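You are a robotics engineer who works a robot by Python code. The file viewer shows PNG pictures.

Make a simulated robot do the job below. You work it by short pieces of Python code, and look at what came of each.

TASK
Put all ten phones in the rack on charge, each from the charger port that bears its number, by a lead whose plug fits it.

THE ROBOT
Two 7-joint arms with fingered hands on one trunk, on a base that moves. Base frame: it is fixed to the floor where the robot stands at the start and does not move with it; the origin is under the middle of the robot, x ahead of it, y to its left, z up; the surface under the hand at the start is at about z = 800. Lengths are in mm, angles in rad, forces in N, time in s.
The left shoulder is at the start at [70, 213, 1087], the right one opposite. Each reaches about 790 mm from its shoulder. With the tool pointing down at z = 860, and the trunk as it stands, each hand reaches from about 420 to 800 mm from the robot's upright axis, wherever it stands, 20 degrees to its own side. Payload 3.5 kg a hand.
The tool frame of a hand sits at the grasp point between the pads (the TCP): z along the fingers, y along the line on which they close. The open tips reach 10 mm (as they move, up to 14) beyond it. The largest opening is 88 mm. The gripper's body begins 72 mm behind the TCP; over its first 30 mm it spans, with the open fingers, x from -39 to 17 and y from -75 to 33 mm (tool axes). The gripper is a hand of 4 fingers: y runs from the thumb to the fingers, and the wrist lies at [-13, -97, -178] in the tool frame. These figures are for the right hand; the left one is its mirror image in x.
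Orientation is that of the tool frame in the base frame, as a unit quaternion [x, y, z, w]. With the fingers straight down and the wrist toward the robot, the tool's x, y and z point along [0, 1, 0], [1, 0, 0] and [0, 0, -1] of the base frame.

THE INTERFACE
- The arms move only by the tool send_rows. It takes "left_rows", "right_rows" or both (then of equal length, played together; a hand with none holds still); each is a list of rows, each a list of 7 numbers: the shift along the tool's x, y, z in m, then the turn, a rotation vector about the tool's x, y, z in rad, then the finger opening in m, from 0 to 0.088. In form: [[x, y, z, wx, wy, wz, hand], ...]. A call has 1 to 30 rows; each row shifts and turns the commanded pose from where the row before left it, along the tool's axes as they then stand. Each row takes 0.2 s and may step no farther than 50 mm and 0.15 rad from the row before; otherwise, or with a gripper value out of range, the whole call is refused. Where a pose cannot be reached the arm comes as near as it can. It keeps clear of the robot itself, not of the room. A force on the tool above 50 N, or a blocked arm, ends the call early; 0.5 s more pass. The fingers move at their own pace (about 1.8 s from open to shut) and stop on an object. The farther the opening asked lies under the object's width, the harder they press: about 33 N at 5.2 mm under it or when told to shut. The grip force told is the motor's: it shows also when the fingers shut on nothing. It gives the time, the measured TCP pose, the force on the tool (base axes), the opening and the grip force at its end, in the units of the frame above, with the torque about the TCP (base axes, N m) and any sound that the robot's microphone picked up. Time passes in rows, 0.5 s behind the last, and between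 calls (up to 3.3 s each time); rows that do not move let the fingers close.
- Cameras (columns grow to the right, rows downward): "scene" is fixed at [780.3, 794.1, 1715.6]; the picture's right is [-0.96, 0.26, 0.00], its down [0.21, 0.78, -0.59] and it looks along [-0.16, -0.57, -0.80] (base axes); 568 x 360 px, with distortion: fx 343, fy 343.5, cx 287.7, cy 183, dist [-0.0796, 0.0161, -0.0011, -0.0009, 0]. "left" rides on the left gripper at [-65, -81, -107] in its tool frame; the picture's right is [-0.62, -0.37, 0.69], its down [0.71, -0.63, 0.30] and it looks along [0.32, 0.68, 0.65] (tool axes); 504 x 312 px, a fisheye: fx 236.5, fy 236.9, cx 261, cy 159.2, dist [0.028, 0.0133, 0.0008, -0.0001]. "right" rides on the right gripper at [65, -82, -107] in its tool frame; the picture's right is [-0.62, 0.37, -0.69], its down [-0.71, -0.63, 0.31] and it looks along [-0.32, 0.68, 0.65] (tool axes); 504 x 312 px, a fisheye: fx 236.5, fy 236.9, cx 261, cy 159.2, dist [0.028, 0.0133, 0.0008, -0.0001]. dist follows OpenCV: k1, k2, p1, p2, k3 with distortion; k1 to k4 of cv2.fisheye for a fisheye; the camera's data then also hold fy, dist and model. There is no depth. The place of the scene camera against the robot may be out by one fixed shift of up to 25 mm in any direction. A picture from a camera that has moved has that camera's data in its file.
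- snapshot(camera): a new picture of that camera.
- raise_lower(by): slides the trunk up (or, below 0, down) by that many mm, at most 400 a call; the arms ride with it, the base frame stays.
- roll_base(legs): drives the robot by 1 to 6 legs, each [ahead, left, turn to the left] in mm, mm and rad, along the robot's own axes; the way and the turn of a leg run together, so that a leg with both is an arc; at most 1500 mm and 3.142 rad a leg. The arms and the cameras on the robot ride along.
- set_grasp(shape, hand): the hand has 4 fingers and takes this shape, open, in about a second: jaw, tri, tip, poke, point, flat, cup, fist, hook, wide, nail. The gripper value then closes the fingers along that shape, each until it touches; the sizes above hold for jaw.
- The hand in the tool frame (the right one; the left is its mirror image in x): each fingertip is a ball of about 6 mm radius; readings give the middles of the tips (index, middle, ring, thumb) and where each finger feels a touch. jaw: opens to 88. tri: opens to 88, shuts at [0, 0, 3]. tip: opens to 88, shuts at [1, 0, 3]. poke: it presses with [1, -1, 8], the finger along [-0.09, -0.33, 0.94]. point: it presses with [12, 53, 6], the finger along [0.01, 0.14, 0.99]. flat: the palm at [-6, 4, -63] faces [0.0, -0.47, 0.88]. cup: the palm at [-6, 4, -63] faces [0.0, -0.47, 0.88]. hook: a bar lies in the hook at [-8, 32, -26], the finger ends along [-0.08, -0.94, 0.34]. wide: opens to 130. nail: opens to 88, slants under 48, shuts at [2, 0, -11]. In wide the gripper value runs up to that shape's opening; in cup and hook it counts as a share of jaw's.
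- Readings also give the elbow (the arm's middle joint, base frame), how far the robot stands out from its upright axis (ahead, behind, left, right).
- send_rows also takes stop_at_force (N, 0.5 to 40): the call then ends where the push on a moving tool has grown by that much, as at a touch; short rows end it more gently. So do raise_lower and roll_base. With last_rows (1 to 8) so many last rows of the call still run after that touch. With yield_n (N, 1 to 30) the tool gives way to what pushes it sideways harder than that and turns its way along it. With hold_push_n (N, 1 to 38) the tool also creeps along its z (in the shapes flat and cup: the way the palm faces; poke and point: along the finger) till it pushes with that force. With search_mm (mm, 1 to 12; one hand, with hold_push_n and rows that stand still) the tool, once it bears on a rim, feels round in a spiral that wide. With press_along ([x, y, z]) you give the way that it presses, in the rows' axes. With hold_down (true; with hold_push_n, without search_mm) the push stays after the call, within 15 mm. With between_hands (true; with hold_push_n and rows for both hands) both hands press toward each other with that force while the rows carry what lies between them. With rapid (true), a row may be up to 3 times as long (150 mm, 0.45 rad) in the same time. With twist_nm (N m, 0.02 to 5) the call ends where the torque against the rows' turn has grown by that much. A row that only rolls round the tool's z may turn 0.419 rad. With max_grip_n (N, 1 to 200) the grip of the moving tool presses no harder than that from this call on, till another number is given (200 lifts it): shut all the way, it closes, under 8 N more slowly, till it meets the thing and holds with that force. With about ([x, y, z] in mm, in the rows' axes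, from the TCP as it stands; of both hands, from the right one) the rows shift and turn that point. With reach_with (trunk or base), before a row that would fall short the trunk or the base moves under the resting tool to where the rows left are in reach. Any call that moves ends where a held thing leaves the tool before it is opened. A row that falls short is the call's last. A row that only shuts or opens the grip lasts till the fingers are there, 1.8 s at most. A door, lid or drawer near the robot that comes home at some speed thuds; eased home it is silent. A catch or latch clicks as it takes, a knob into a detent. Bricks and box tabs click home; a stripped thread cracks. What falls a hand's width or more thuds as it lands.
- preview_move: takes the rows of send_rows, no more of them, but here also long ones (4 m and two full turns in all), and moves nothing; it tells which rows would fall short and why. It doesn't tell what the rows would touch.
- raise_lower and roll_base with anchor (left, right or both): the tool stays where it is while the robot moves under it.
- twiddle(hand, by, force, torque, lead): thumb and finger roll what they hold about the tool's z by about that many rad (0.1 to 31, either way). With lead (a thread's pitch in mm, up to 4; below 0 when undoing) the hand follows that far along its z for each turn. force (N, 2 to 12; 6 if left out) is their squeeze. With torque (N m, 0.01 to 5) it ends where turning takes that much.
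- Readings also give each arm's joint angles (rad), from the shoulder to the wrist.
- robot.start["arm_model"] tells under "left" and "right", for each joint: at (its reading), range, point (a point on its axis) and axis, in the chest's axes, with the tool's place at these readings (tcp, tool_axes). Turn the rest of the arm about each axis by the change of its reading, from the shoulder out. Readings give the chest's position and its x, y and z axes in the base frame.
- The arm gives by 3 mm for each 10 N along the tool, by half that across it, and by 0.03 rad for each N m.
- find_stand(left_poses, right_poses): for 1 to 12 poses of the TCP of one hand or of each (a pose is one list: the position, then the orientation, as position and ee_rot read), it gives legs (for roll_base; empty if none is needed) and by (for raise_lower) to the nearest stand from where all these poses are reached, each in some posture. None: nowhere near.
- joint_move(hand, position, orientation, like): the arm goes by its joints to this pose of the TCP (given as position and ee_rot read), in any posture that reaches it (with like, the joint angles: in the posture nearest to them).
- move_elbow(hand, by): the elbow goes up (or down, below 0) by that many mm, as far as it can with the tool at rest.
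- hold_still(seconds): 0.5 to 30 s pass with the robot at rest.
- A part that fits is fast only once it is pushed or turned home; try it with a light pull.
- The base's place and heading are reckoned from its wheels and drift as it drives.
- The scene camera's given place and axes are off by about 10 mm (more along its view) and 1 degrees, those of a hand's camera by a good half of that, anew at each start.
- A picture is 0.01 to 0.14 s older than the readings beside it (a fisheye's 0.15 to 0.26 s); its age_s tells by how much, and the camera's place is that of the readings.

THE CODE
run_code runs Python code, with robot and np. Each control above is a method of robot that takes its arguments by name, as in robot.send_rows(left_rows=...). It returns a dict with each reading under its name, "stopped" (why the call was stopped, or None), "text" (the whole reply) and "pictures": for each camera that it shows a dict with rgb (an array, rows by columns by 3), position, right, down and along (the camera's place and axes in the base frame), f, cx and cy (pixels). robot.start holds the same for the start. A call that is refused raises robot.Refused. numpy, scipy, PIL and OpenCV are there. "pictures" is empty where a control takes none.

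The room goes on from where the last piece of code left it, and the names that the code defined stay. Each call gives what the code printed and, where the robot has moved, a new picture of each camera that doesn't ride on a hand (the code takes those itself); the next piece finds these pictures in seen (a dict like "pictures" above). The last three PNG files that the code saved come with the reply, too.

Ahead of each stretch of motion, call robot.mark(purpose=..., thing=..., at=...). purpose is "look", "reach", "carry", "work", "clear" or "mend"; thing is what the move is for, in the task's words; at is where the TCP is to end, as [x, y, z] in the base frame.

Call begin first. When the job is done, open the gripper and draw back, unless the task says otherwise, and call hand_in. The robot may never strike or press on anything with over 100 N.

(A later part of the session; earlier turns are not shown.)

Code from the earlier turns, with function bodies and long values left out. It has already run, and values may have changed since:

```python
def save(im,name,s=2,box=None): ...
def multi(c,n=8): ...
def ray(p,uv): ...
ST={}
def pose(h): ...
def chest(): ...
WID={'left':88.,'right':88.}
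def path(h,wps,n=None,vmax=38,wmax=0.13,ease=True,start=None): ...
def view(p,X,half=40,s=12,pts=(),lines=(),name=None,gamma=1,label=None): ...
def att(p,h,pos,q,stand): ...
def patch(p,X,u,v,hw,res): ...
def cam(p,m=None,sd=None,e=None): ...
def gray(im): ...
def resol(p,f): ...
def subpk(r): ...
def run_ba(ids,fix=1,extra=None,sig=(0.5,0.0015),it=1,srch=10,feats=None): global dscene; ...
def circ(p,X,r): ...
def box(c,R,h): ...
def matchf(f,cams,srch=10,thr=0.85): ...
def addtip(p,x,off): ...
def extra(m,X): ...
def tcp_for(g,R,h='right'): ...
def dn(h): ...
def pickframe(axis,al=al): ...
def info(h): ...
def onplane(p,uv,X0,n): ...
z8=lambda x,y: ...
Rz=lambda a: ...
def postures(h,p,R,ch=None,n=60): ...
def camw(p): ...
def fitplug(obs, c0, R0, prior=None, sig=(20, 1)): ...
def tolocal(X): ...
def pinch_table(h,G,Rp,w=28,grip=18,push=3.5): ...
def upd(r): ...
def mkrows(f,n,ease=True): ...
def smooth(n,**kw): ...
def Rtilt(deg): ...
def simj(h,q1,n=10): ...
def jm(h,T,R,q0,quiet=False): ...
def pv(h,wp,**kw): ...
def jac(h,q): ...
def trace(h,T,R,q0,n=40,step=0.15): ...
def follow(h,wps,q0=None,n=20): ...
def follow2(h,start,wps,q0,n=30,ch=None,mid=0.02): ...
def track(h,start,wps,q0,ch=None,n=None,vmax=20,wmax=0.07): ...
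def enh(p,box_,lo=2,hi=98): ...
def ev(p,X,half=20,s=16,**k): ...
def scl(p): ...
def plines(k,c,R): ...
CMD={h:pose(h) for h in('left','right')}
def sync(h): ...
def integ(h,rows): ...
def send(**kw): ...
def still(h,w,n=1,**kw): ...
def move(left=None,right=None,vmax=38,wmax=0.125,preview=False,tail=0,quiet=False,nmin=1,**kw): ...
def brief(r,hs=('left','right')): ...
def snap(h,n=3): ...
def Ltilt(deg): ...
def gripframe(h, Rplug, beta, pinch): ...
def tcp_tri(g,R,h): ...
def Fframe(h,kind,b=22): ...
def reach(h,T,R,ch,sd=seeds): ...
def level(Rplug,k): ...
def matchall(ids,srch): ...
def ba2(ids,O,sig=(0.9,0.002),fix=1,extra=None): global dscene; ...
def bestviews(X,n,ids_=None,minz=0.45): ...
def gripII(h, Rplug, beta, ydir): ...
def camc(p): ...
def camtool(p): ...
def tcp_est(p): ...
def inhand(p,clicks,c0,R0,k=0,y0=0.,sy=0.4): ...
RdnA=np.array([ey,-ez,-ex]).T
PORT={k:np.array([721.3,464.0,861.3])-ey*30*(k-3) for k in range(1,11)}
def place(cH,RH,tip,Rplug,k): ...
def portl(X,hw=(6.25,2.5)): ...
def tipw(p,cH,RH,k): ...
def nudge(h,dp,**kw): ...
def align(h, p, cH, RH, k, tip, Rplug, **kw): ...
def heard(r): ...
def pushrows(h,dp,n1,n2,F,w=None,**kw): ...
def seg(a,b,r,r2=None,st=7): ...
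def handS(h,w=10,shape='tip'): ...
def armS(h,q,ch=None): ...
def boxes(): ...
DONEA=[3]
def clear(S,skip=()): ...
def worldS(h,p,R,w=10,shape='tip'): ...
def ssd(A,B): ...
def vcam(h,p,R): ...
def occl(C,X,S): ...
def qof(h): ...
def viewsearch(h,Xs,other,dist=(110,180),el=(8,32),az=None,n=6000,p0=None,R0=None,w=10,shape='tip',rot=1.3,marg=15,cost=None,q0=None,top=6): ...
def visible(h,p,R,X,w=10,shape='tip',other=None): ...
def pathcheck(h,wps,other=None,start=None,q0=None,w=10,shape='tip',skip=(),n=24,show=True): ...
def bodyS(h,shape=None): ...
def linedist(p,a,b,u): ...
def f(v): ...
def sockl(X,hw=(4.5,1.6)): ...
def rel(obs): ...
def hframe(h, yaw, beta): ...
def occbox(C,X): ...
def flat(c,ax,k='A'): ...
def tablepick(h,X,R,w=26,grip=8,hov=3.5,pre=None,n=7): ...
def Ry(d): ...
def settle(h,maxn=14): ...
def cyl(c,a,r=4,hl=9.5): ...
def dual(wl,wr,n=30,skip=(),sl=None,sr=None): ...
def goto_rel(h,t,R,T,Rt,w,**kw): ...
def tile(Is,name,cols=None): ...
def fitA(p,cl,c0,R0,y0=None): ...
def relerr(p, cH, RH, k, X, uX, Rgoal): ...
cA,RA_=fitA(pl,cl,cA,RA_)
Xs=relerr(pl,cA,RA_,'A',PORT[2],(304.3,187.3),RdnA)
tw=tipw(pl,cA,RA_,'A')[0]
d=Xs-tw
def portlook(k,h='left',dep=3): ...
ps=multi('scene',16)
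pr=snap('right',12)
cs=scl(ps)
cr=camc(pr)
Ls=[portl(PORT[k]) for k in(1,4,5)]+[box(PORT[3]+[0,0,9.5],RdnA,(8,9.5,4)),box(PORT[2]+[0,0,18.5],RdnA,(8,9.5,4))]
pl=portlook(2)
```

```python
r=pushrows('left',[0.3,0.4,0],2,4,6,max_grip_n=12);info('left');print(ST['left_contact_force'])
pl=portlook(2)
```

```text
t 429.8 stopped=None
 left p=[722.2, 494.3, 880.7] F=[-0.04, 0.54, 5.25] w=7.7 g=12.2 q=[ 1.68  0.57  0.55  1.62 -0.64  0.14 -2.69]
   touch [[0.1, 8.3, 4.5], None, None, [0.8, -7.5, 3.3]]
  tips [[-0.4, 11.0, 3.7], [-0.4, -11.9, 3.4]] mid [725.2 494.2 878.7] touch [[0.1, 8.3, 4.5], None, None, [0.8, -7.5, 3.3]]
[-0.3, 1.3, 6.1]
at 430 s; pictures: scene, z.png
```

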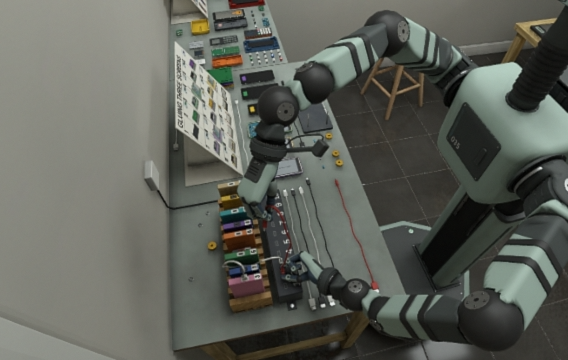

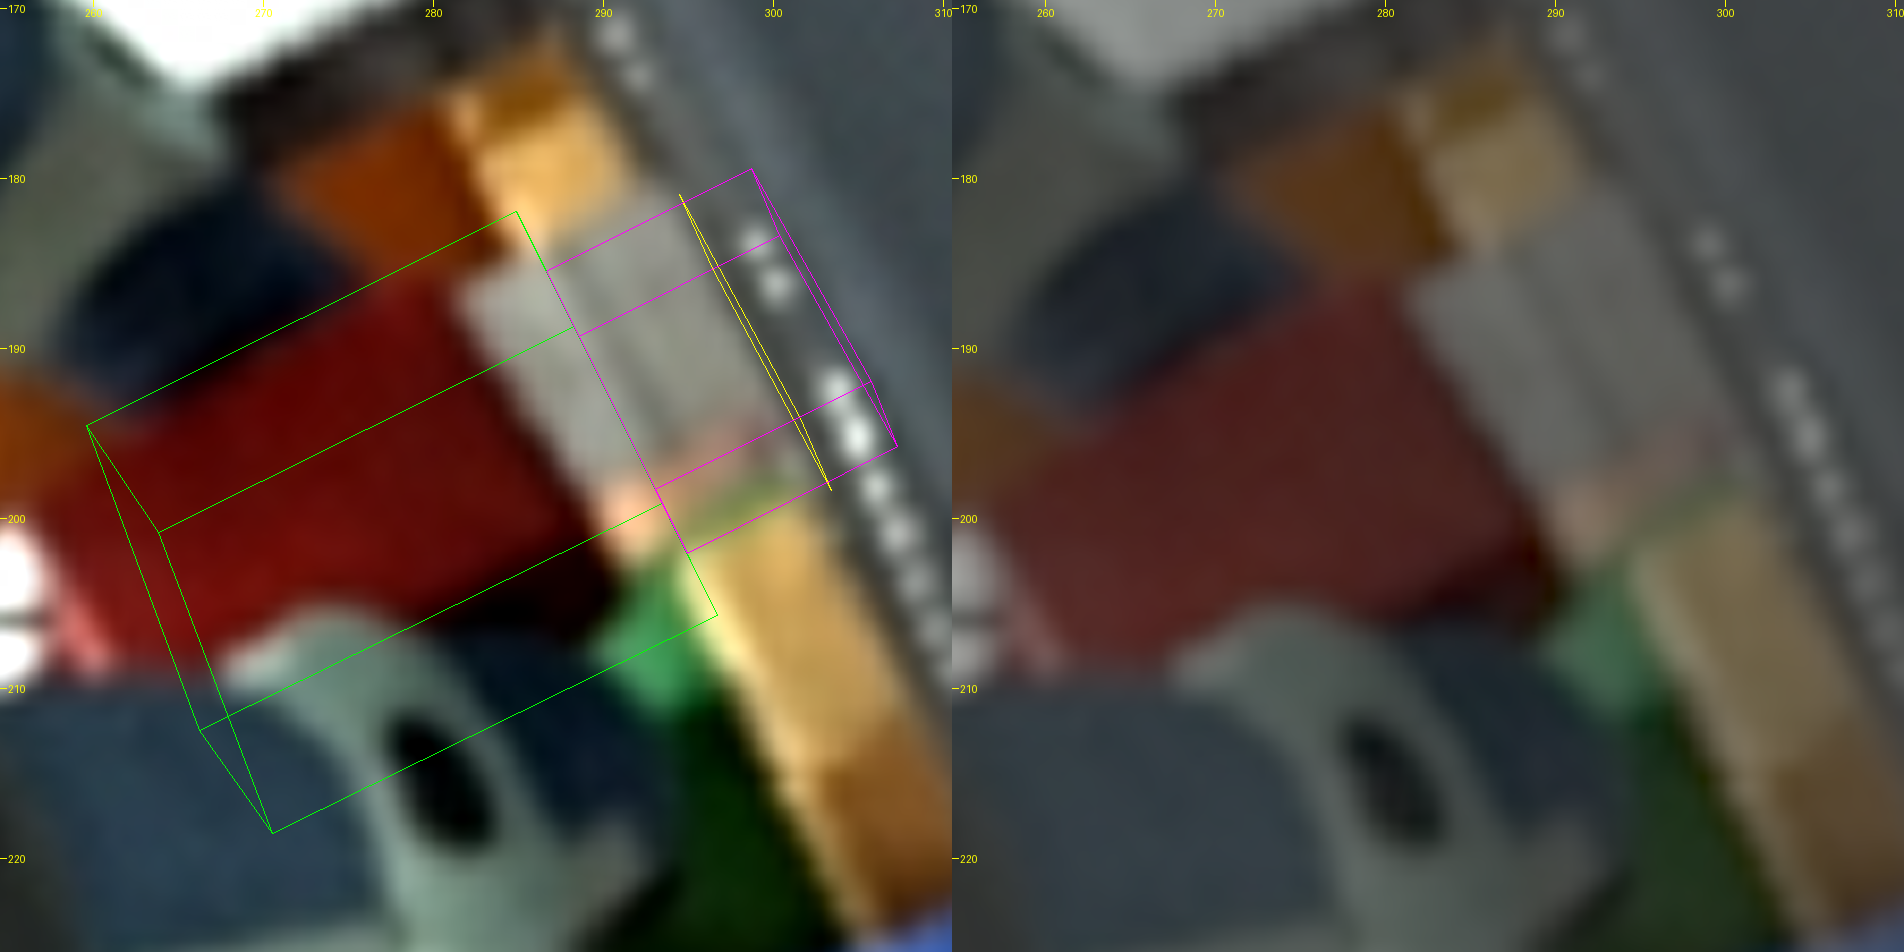

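```python
ps=multi('scene',24);pr=snap('right',24);cs=scl(ps);cr=camc(pr)
Ls=[portl(PORT[k]) for k in(1,4,5)]+[box(PORT[3]+[0,0,9.5],RdnA,(8,9.5,4)),box(PORT[2]+[0,0,18],RdnA,(8,9.5,4))]
X=PORT[2]+[0,-8,15]
tile([ev(cs,X,14,33,lines=Ls),ev(cr,X,22,21,lines=Ls),ev(cs,X,14,33),ev(cr,X,22,21)],'z.png',2)
```

```text
at 430 s; pictures: z.png
```

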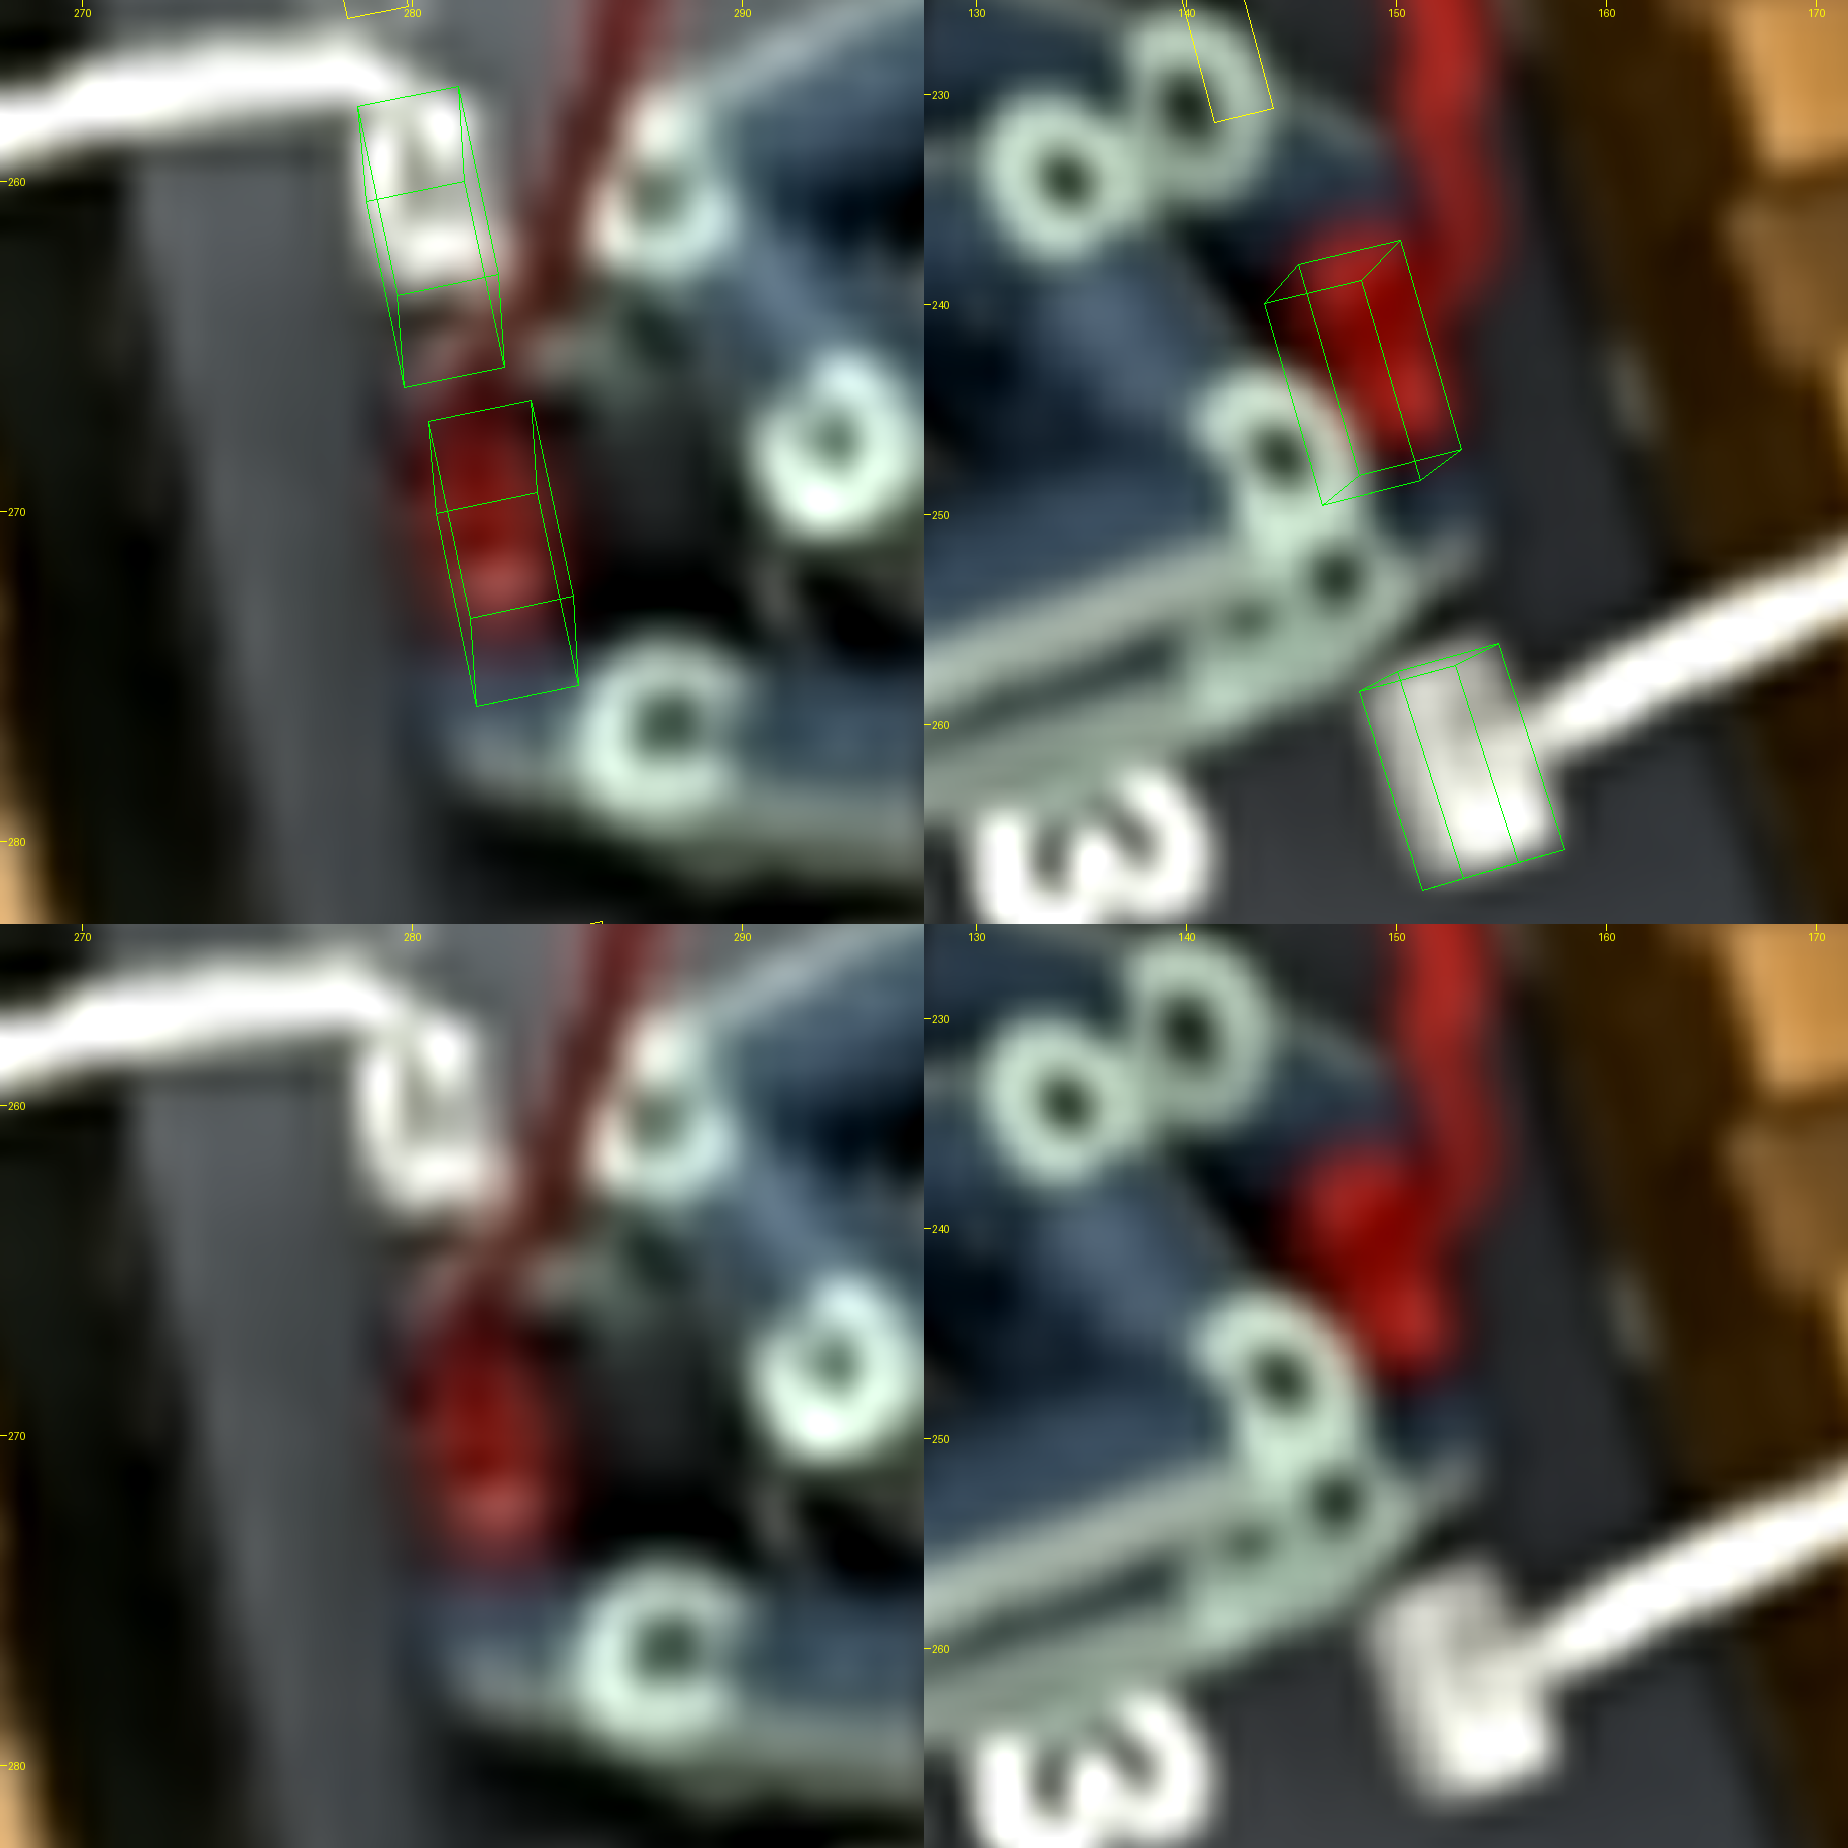

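```python
r=still('left',0,3,hold_push_n=9,search_mm=3,press_along=dn('left'),max_grip_n=16);brief(r,['left']);info('left');print(ST['left_contact_force'])
pl=portlook(2)
```

```text
t 446.2 stopped=None
 left p=[722.3, 493.6, 875.2] F=[-0.19, 1.1, 6.08] w=8.0 g=16.2 q=[ 1.67  0.55  0.52  1.61 -0.67  0.18 -2.69]
   touch [[-0.6, 7.1, 3.0], None, None, [0.4, -9.0, 3.2]]
 the left tool went since the first touch: [0.0, -0.2, -5.9]
  tips [[-1.2, 9.5, 3.9], [0.4, -10.9, 2.4]] mid [725.  493.9 873.4] touch [[-0.6, 7.1, 3.0], None, None, [0.4, -9.0, 3.2]]
[1.3, 0.5, 6.8]
at 446 s; pictures: scene, z.png
```

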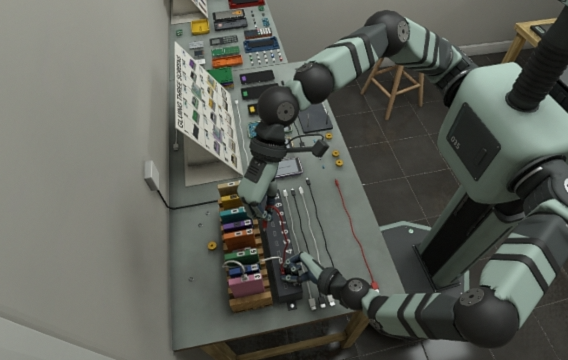

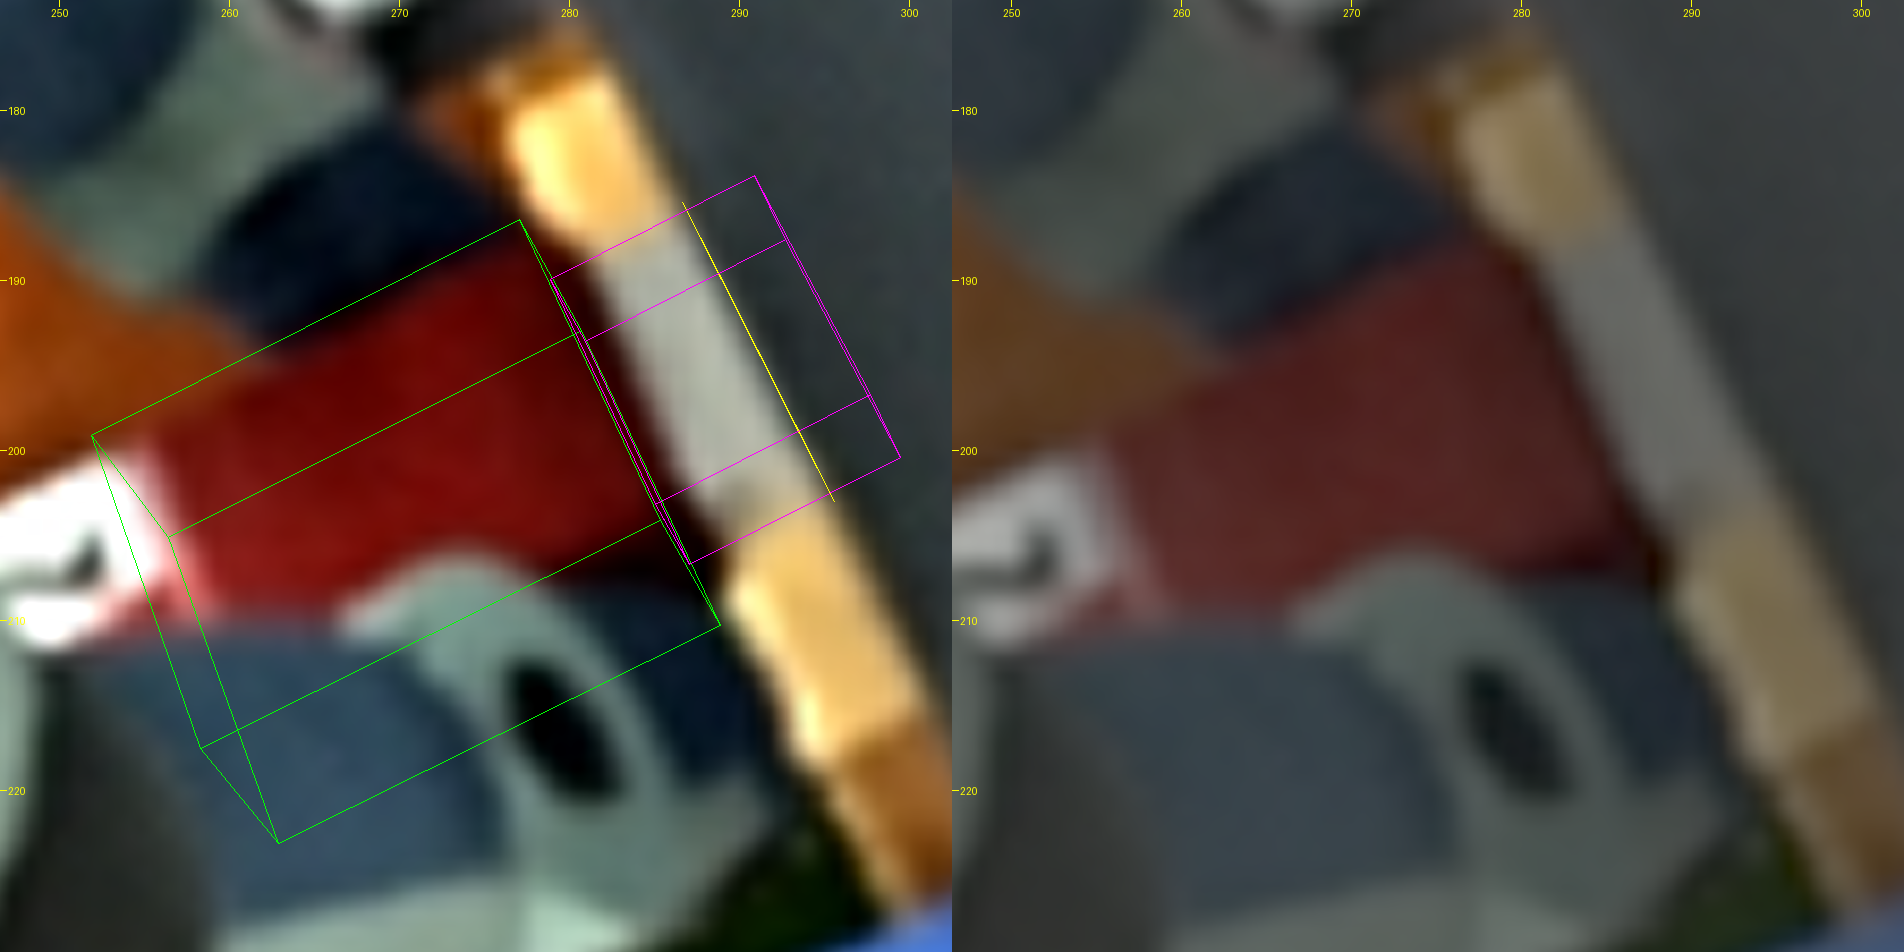

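```python
r=pushrows('left',[0,0.7,0],3,3,16,max_grip_n=21);info('left');print(ST['left_contact_force'])
pl=portlook(2,dep=9)
```

```text
t 447.6 stopped=None
 left p=[723.8, 494.7, 869.7] F=[0.44, 1.14, 12.55] w=7.2 g=20.9 q=[ 1.65  0.54  0.52  1.59 -0.69  0.18 -2.7 ]
   touch [[-0.1, 7.1, 3.1], None, None, [1.8, -9.1, 3.4]]
 heard: snap
  tips [[0.0, 10.8, 3.5], [0.0, -12.2, 1.8]] mid [726.2 495.  868.5] touch [[-0.1, 7.1, 3.1], None, None, [1.8, -9.1, 3.4]]
[-0.2, 1.7, 14.7]
at 448 s; pictures: scene, z.png
```

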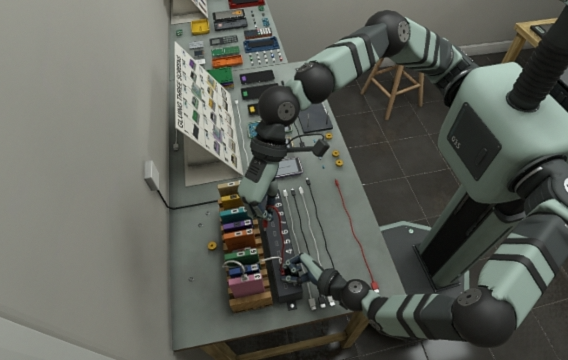

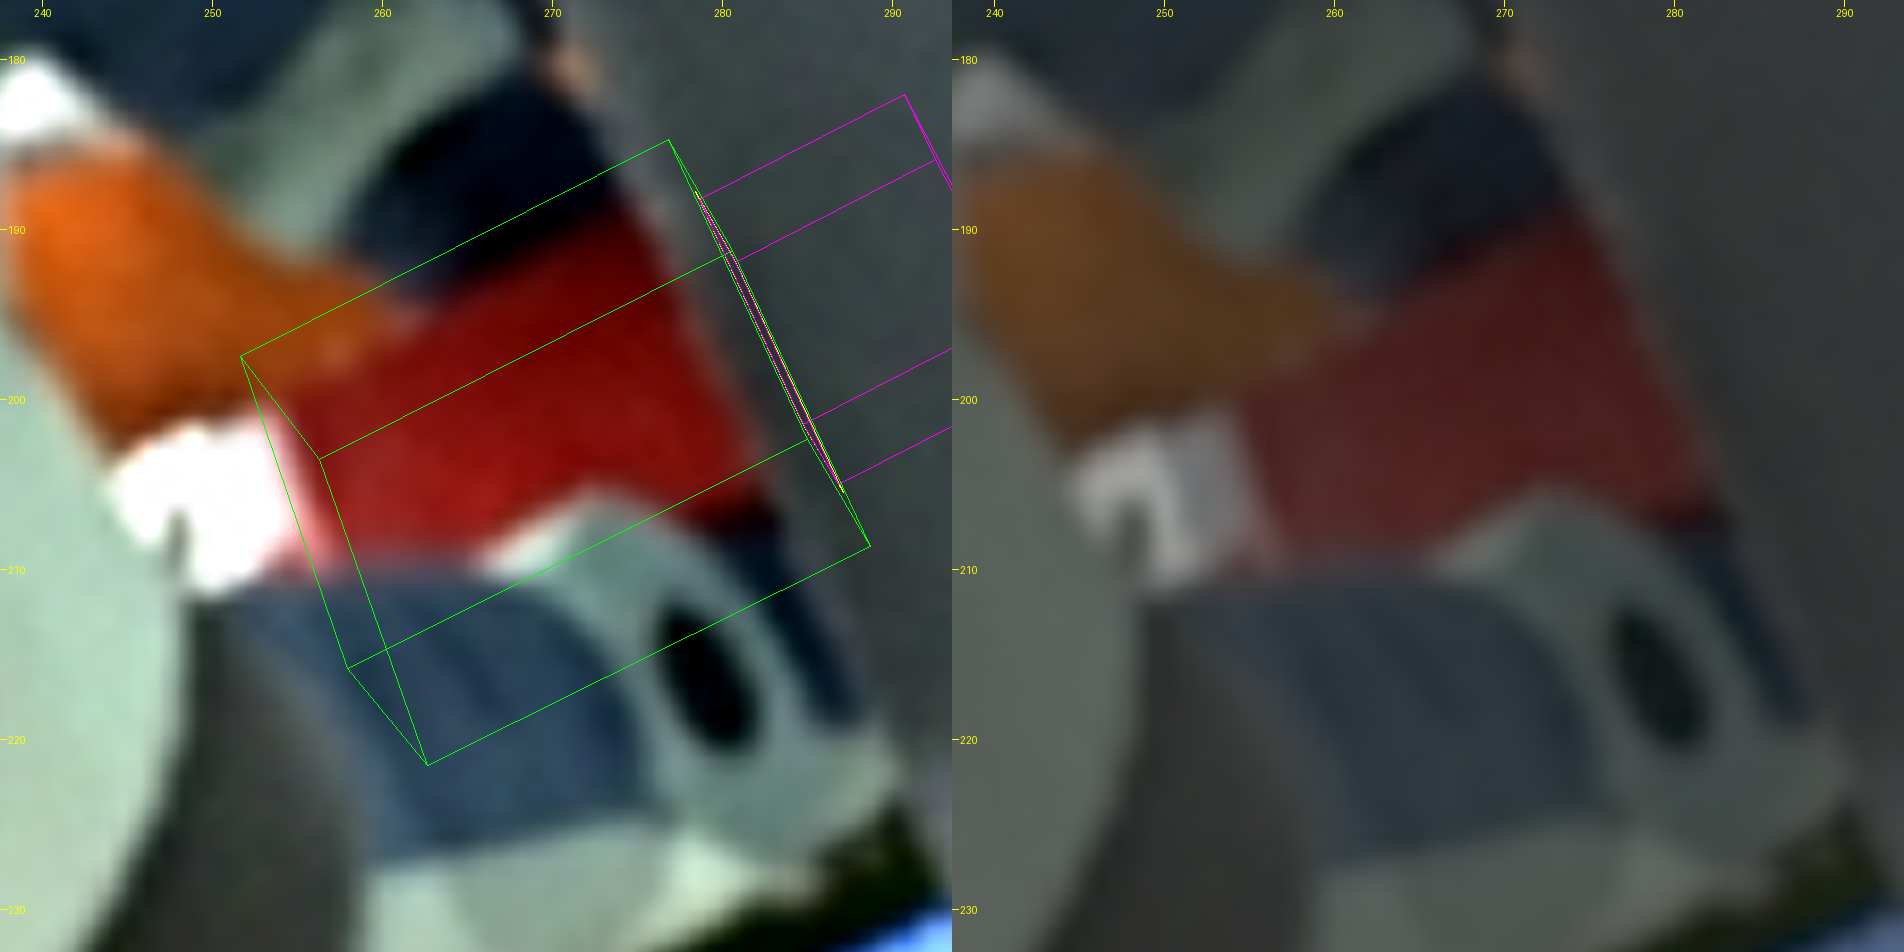

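```python
DONEA.append(2)
robot.mark(purpose='clear',thing='red lead at port 2',at=[680,497,905])
p,R=CMD['left']
r=move(left=(p+[0,-1,7],R,20),nmin=2,quiet=True,max_grip_n=9)
r=smooth(5,left=(p+[-40,3,35],R,22),quiet=True);sync('left')
ps=multi('scene',12);cs=scl(ps);pl=snap('left',3)
tile([ev(cs,CMD['right'][0],25,19),ev(camc(pl),PORT[2]+[0,0,10],40,12,lines=plines('A',PORT[2]+[0,0,9.5],RdnA))],'z.png')
```

```text
at 451 s; pictures: scene, z.png
```

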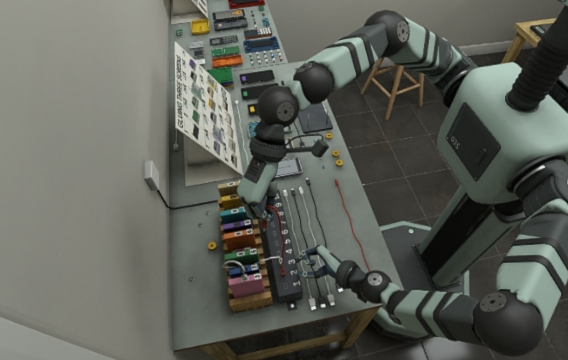

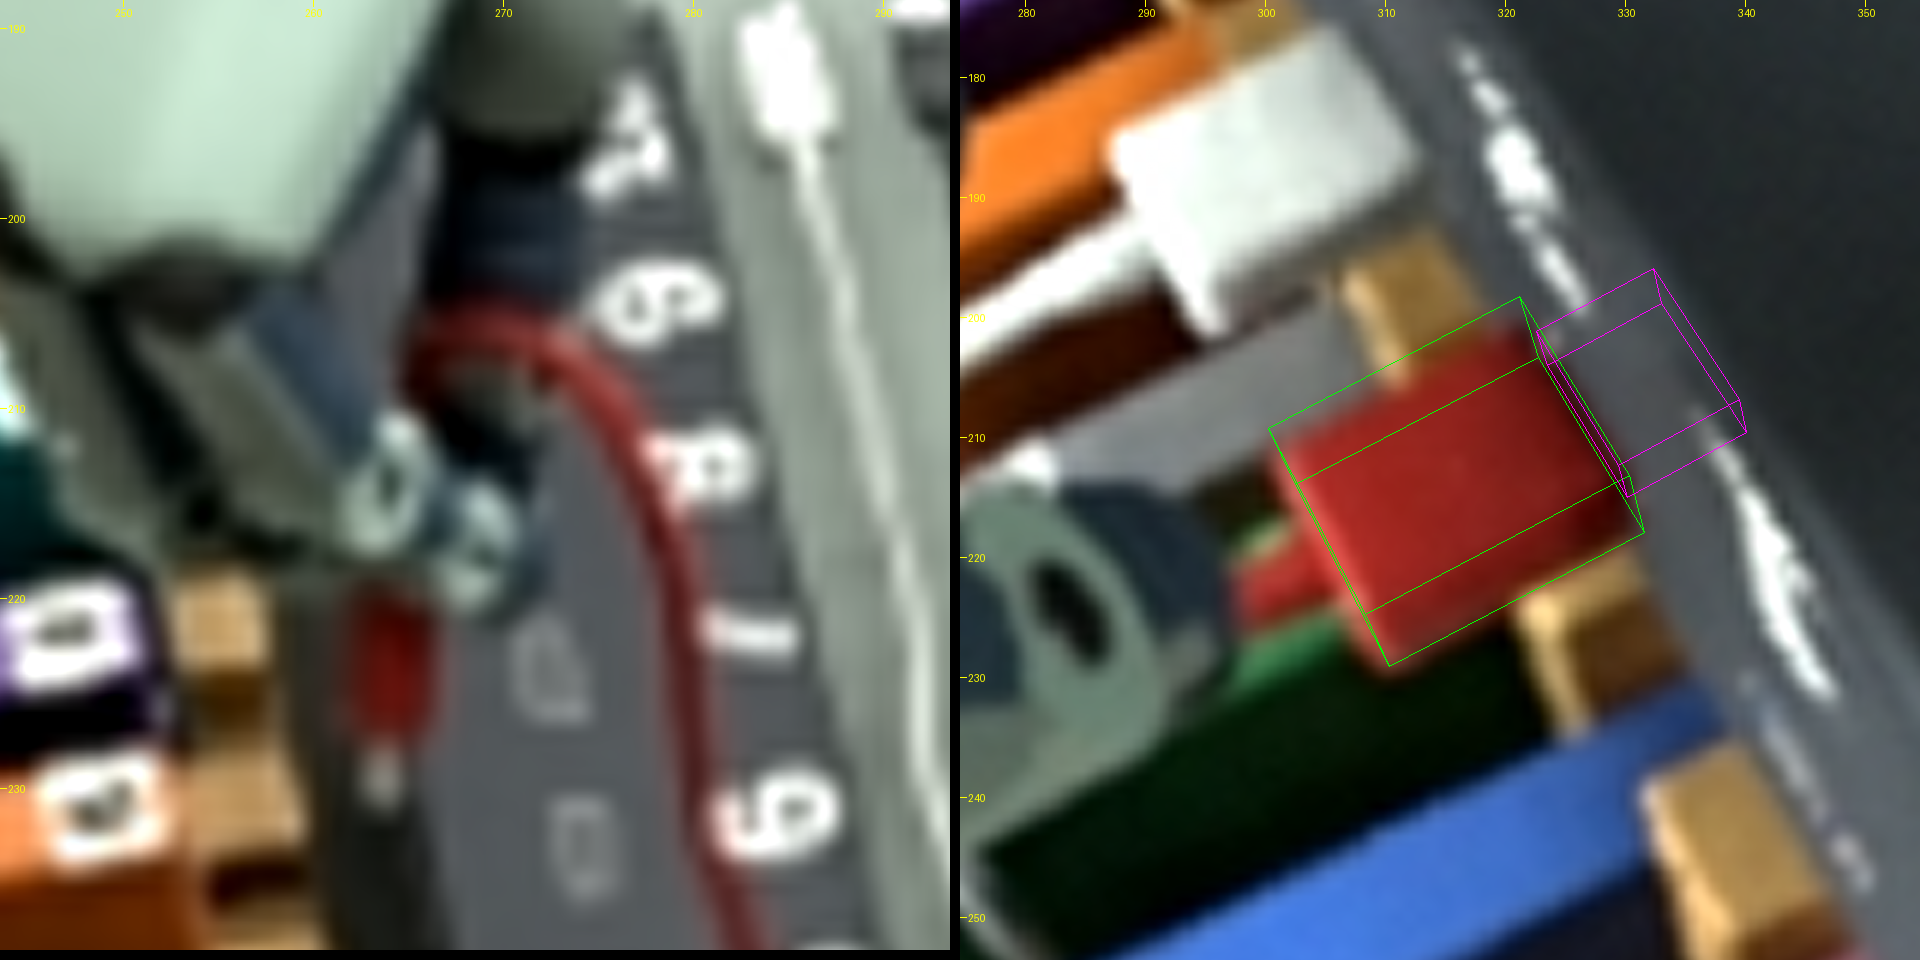

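```python
pr=snap('right',8);q=camtool(pr);t,R=tcp_est(pr);tp=pr['tips']
tile([ev(q,(255,185),30,16,pts=list(tp[[0,1,3]])),ev(cs,t,20,24,pts=list((t+tp@R.T)[[0,1,3]]))],'z.png')
for u in((263.6,230.6),(263.9,227.5),(264.3,221)):
    r_=ray(cs,u)
    print([ (R.T@(cs['position']+r_*(z-cs['position'][2])/r_[2]-t)).round(0).tolist() for z in(1115,1125,1135,1145)])
```

```text
[[-3.0, 20.0, 33.0], [3.0, 23.0, 24.0], [9.0, 27.0, 15.0], [15.0, 30.0, 6.0]]
[[-7.0, 14.0, 32.0], [-1.0, 18.0, 23.0], [5.0, 21.0, 14.0], [11.0, 25.0, 5.0]]
[[-16.0, 3.0, 30.0], [-10.0, 7.0, 21.0], [-4.0, 11.0, 12.0], [3.0, 14.0, 3.0]]
at 451 s; pictures: z.png
```

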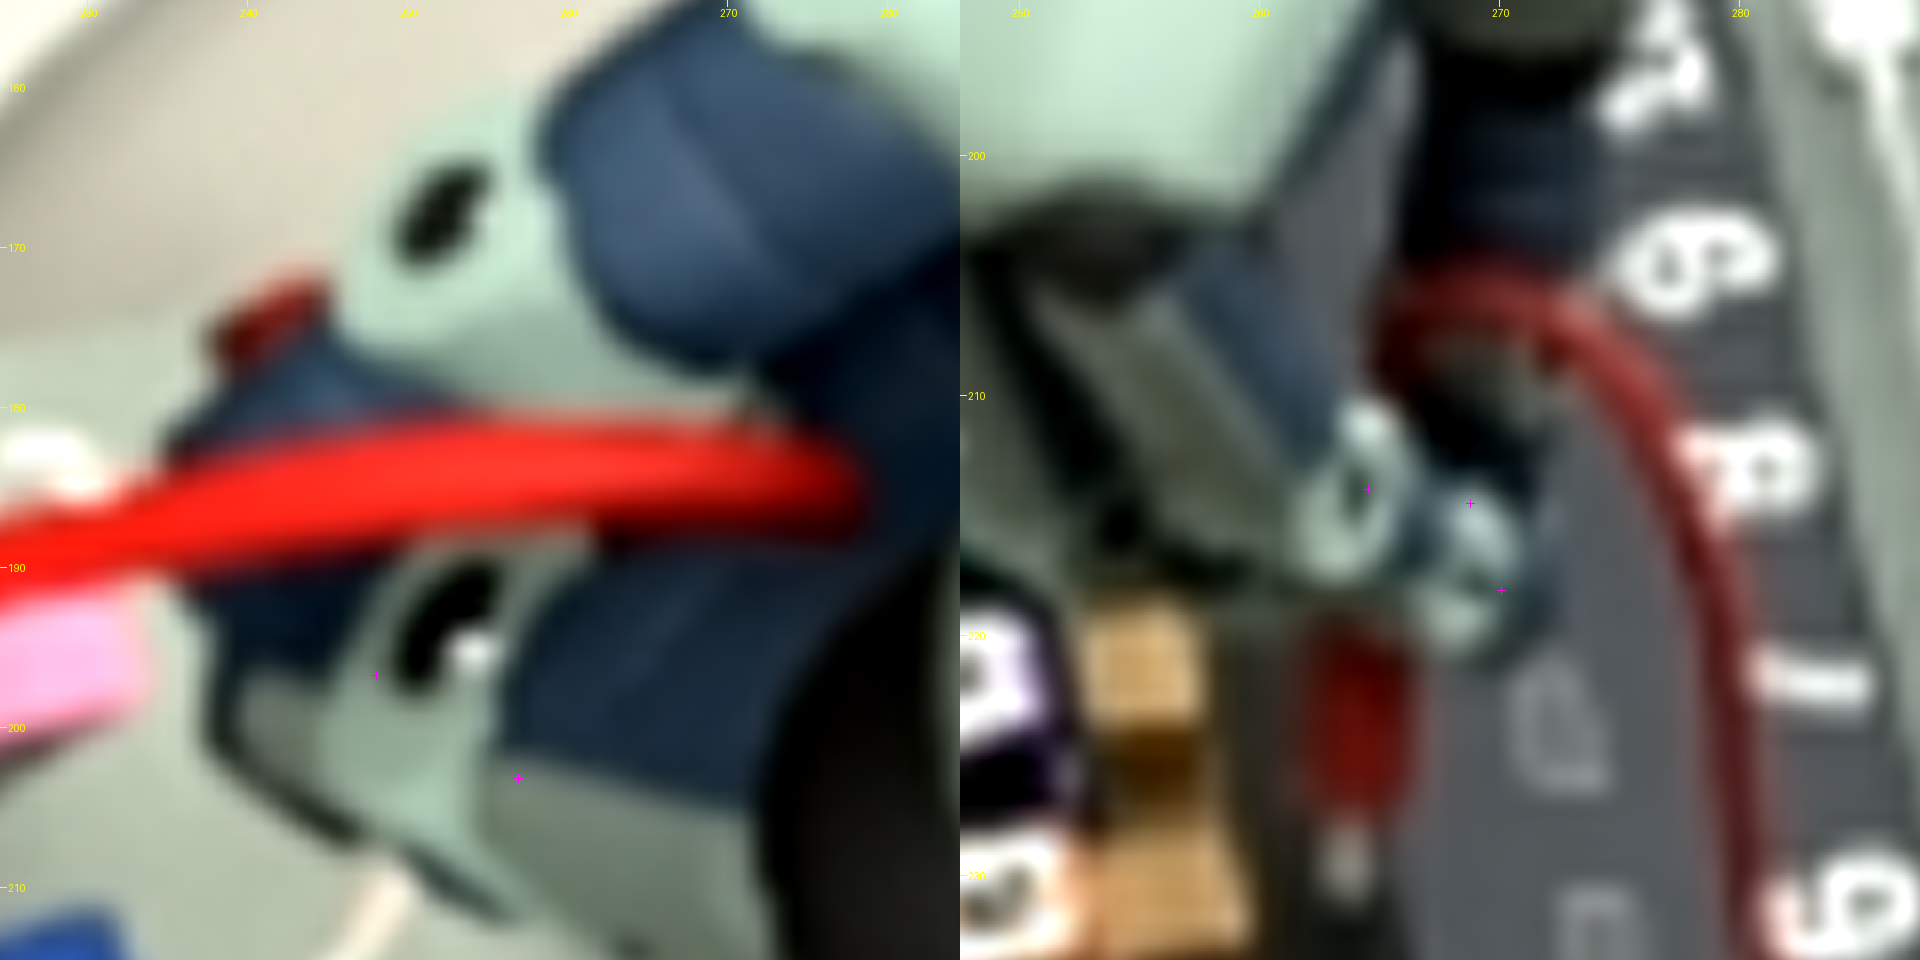

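```python
import inspect, time
print(pose('right')); print(pose('left'))
```

```text
(array([ 741.8,  477.6, 1148.2]), array([[-0.574,  0.809, -0.125],
       [ 0.792,  0.587,  0.166],
       [ 0.208, -0.003, -0.978]]))
(array([680.6, 497. , 895.7]), array([[ 0.455, -0.12 ,  0.883],
       [-0.003, -0.991, -0.133],
       [ 0.891,  0.058, -0.451]]))
at 451 s; pictures: none, as the robot has not moved
```

```python
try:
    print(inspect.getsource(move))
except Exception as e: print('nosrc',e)
pS=multi('scene',6); pR=snap('right',3); pL=snap('left',3)
print(type(pS), pS.keys())
save(pS['rgb'],'a.png',3); save(pR['rgb'],'b.png',3); save(pL['rgb'],'c.png',3)
print(CMD, WID)
```

```text
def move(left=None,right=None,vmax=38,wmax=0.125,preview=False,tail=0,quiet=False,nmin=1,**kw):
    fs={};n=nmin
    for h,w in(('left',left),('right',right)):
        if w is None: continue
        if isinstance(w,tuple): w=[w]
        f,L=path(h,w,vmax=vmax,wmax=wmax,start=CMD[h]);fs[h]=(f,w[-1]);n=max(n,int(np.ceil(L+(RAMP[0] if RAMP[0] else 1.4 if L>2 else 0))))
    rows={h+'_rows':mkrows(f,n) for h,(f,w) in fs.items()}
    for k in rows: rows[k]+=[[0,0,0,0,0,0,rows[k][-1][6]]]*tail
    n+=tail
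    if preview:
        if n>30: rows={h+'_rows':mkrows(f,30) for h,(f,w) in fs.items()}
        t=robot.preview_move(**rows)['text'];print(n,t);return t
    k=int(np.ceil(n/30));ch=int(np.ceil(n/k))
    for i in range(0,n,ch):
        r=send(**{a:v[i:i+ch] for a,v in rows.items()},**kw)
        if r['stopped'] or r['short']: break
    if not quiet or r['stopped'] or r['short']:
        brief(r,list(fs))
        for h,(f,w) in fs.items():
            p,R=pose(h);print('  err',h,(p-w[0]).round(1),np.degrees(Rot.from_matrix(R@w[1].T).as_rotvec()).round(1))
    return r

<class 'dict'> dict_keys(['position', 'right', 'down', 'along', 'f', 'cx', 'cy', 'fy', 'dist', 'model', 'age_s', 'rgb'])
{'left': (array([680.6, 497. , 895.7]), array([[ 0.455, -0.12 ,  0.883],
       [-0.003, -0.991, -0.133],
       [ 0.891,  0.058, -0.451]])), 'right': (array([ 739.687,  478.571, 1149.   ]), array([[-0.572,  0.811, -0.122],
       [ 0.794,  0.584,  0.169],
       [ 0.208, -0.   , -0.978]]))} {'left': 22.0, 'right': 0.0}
at 451 s; pictures: a.png, b.png, c.png
```

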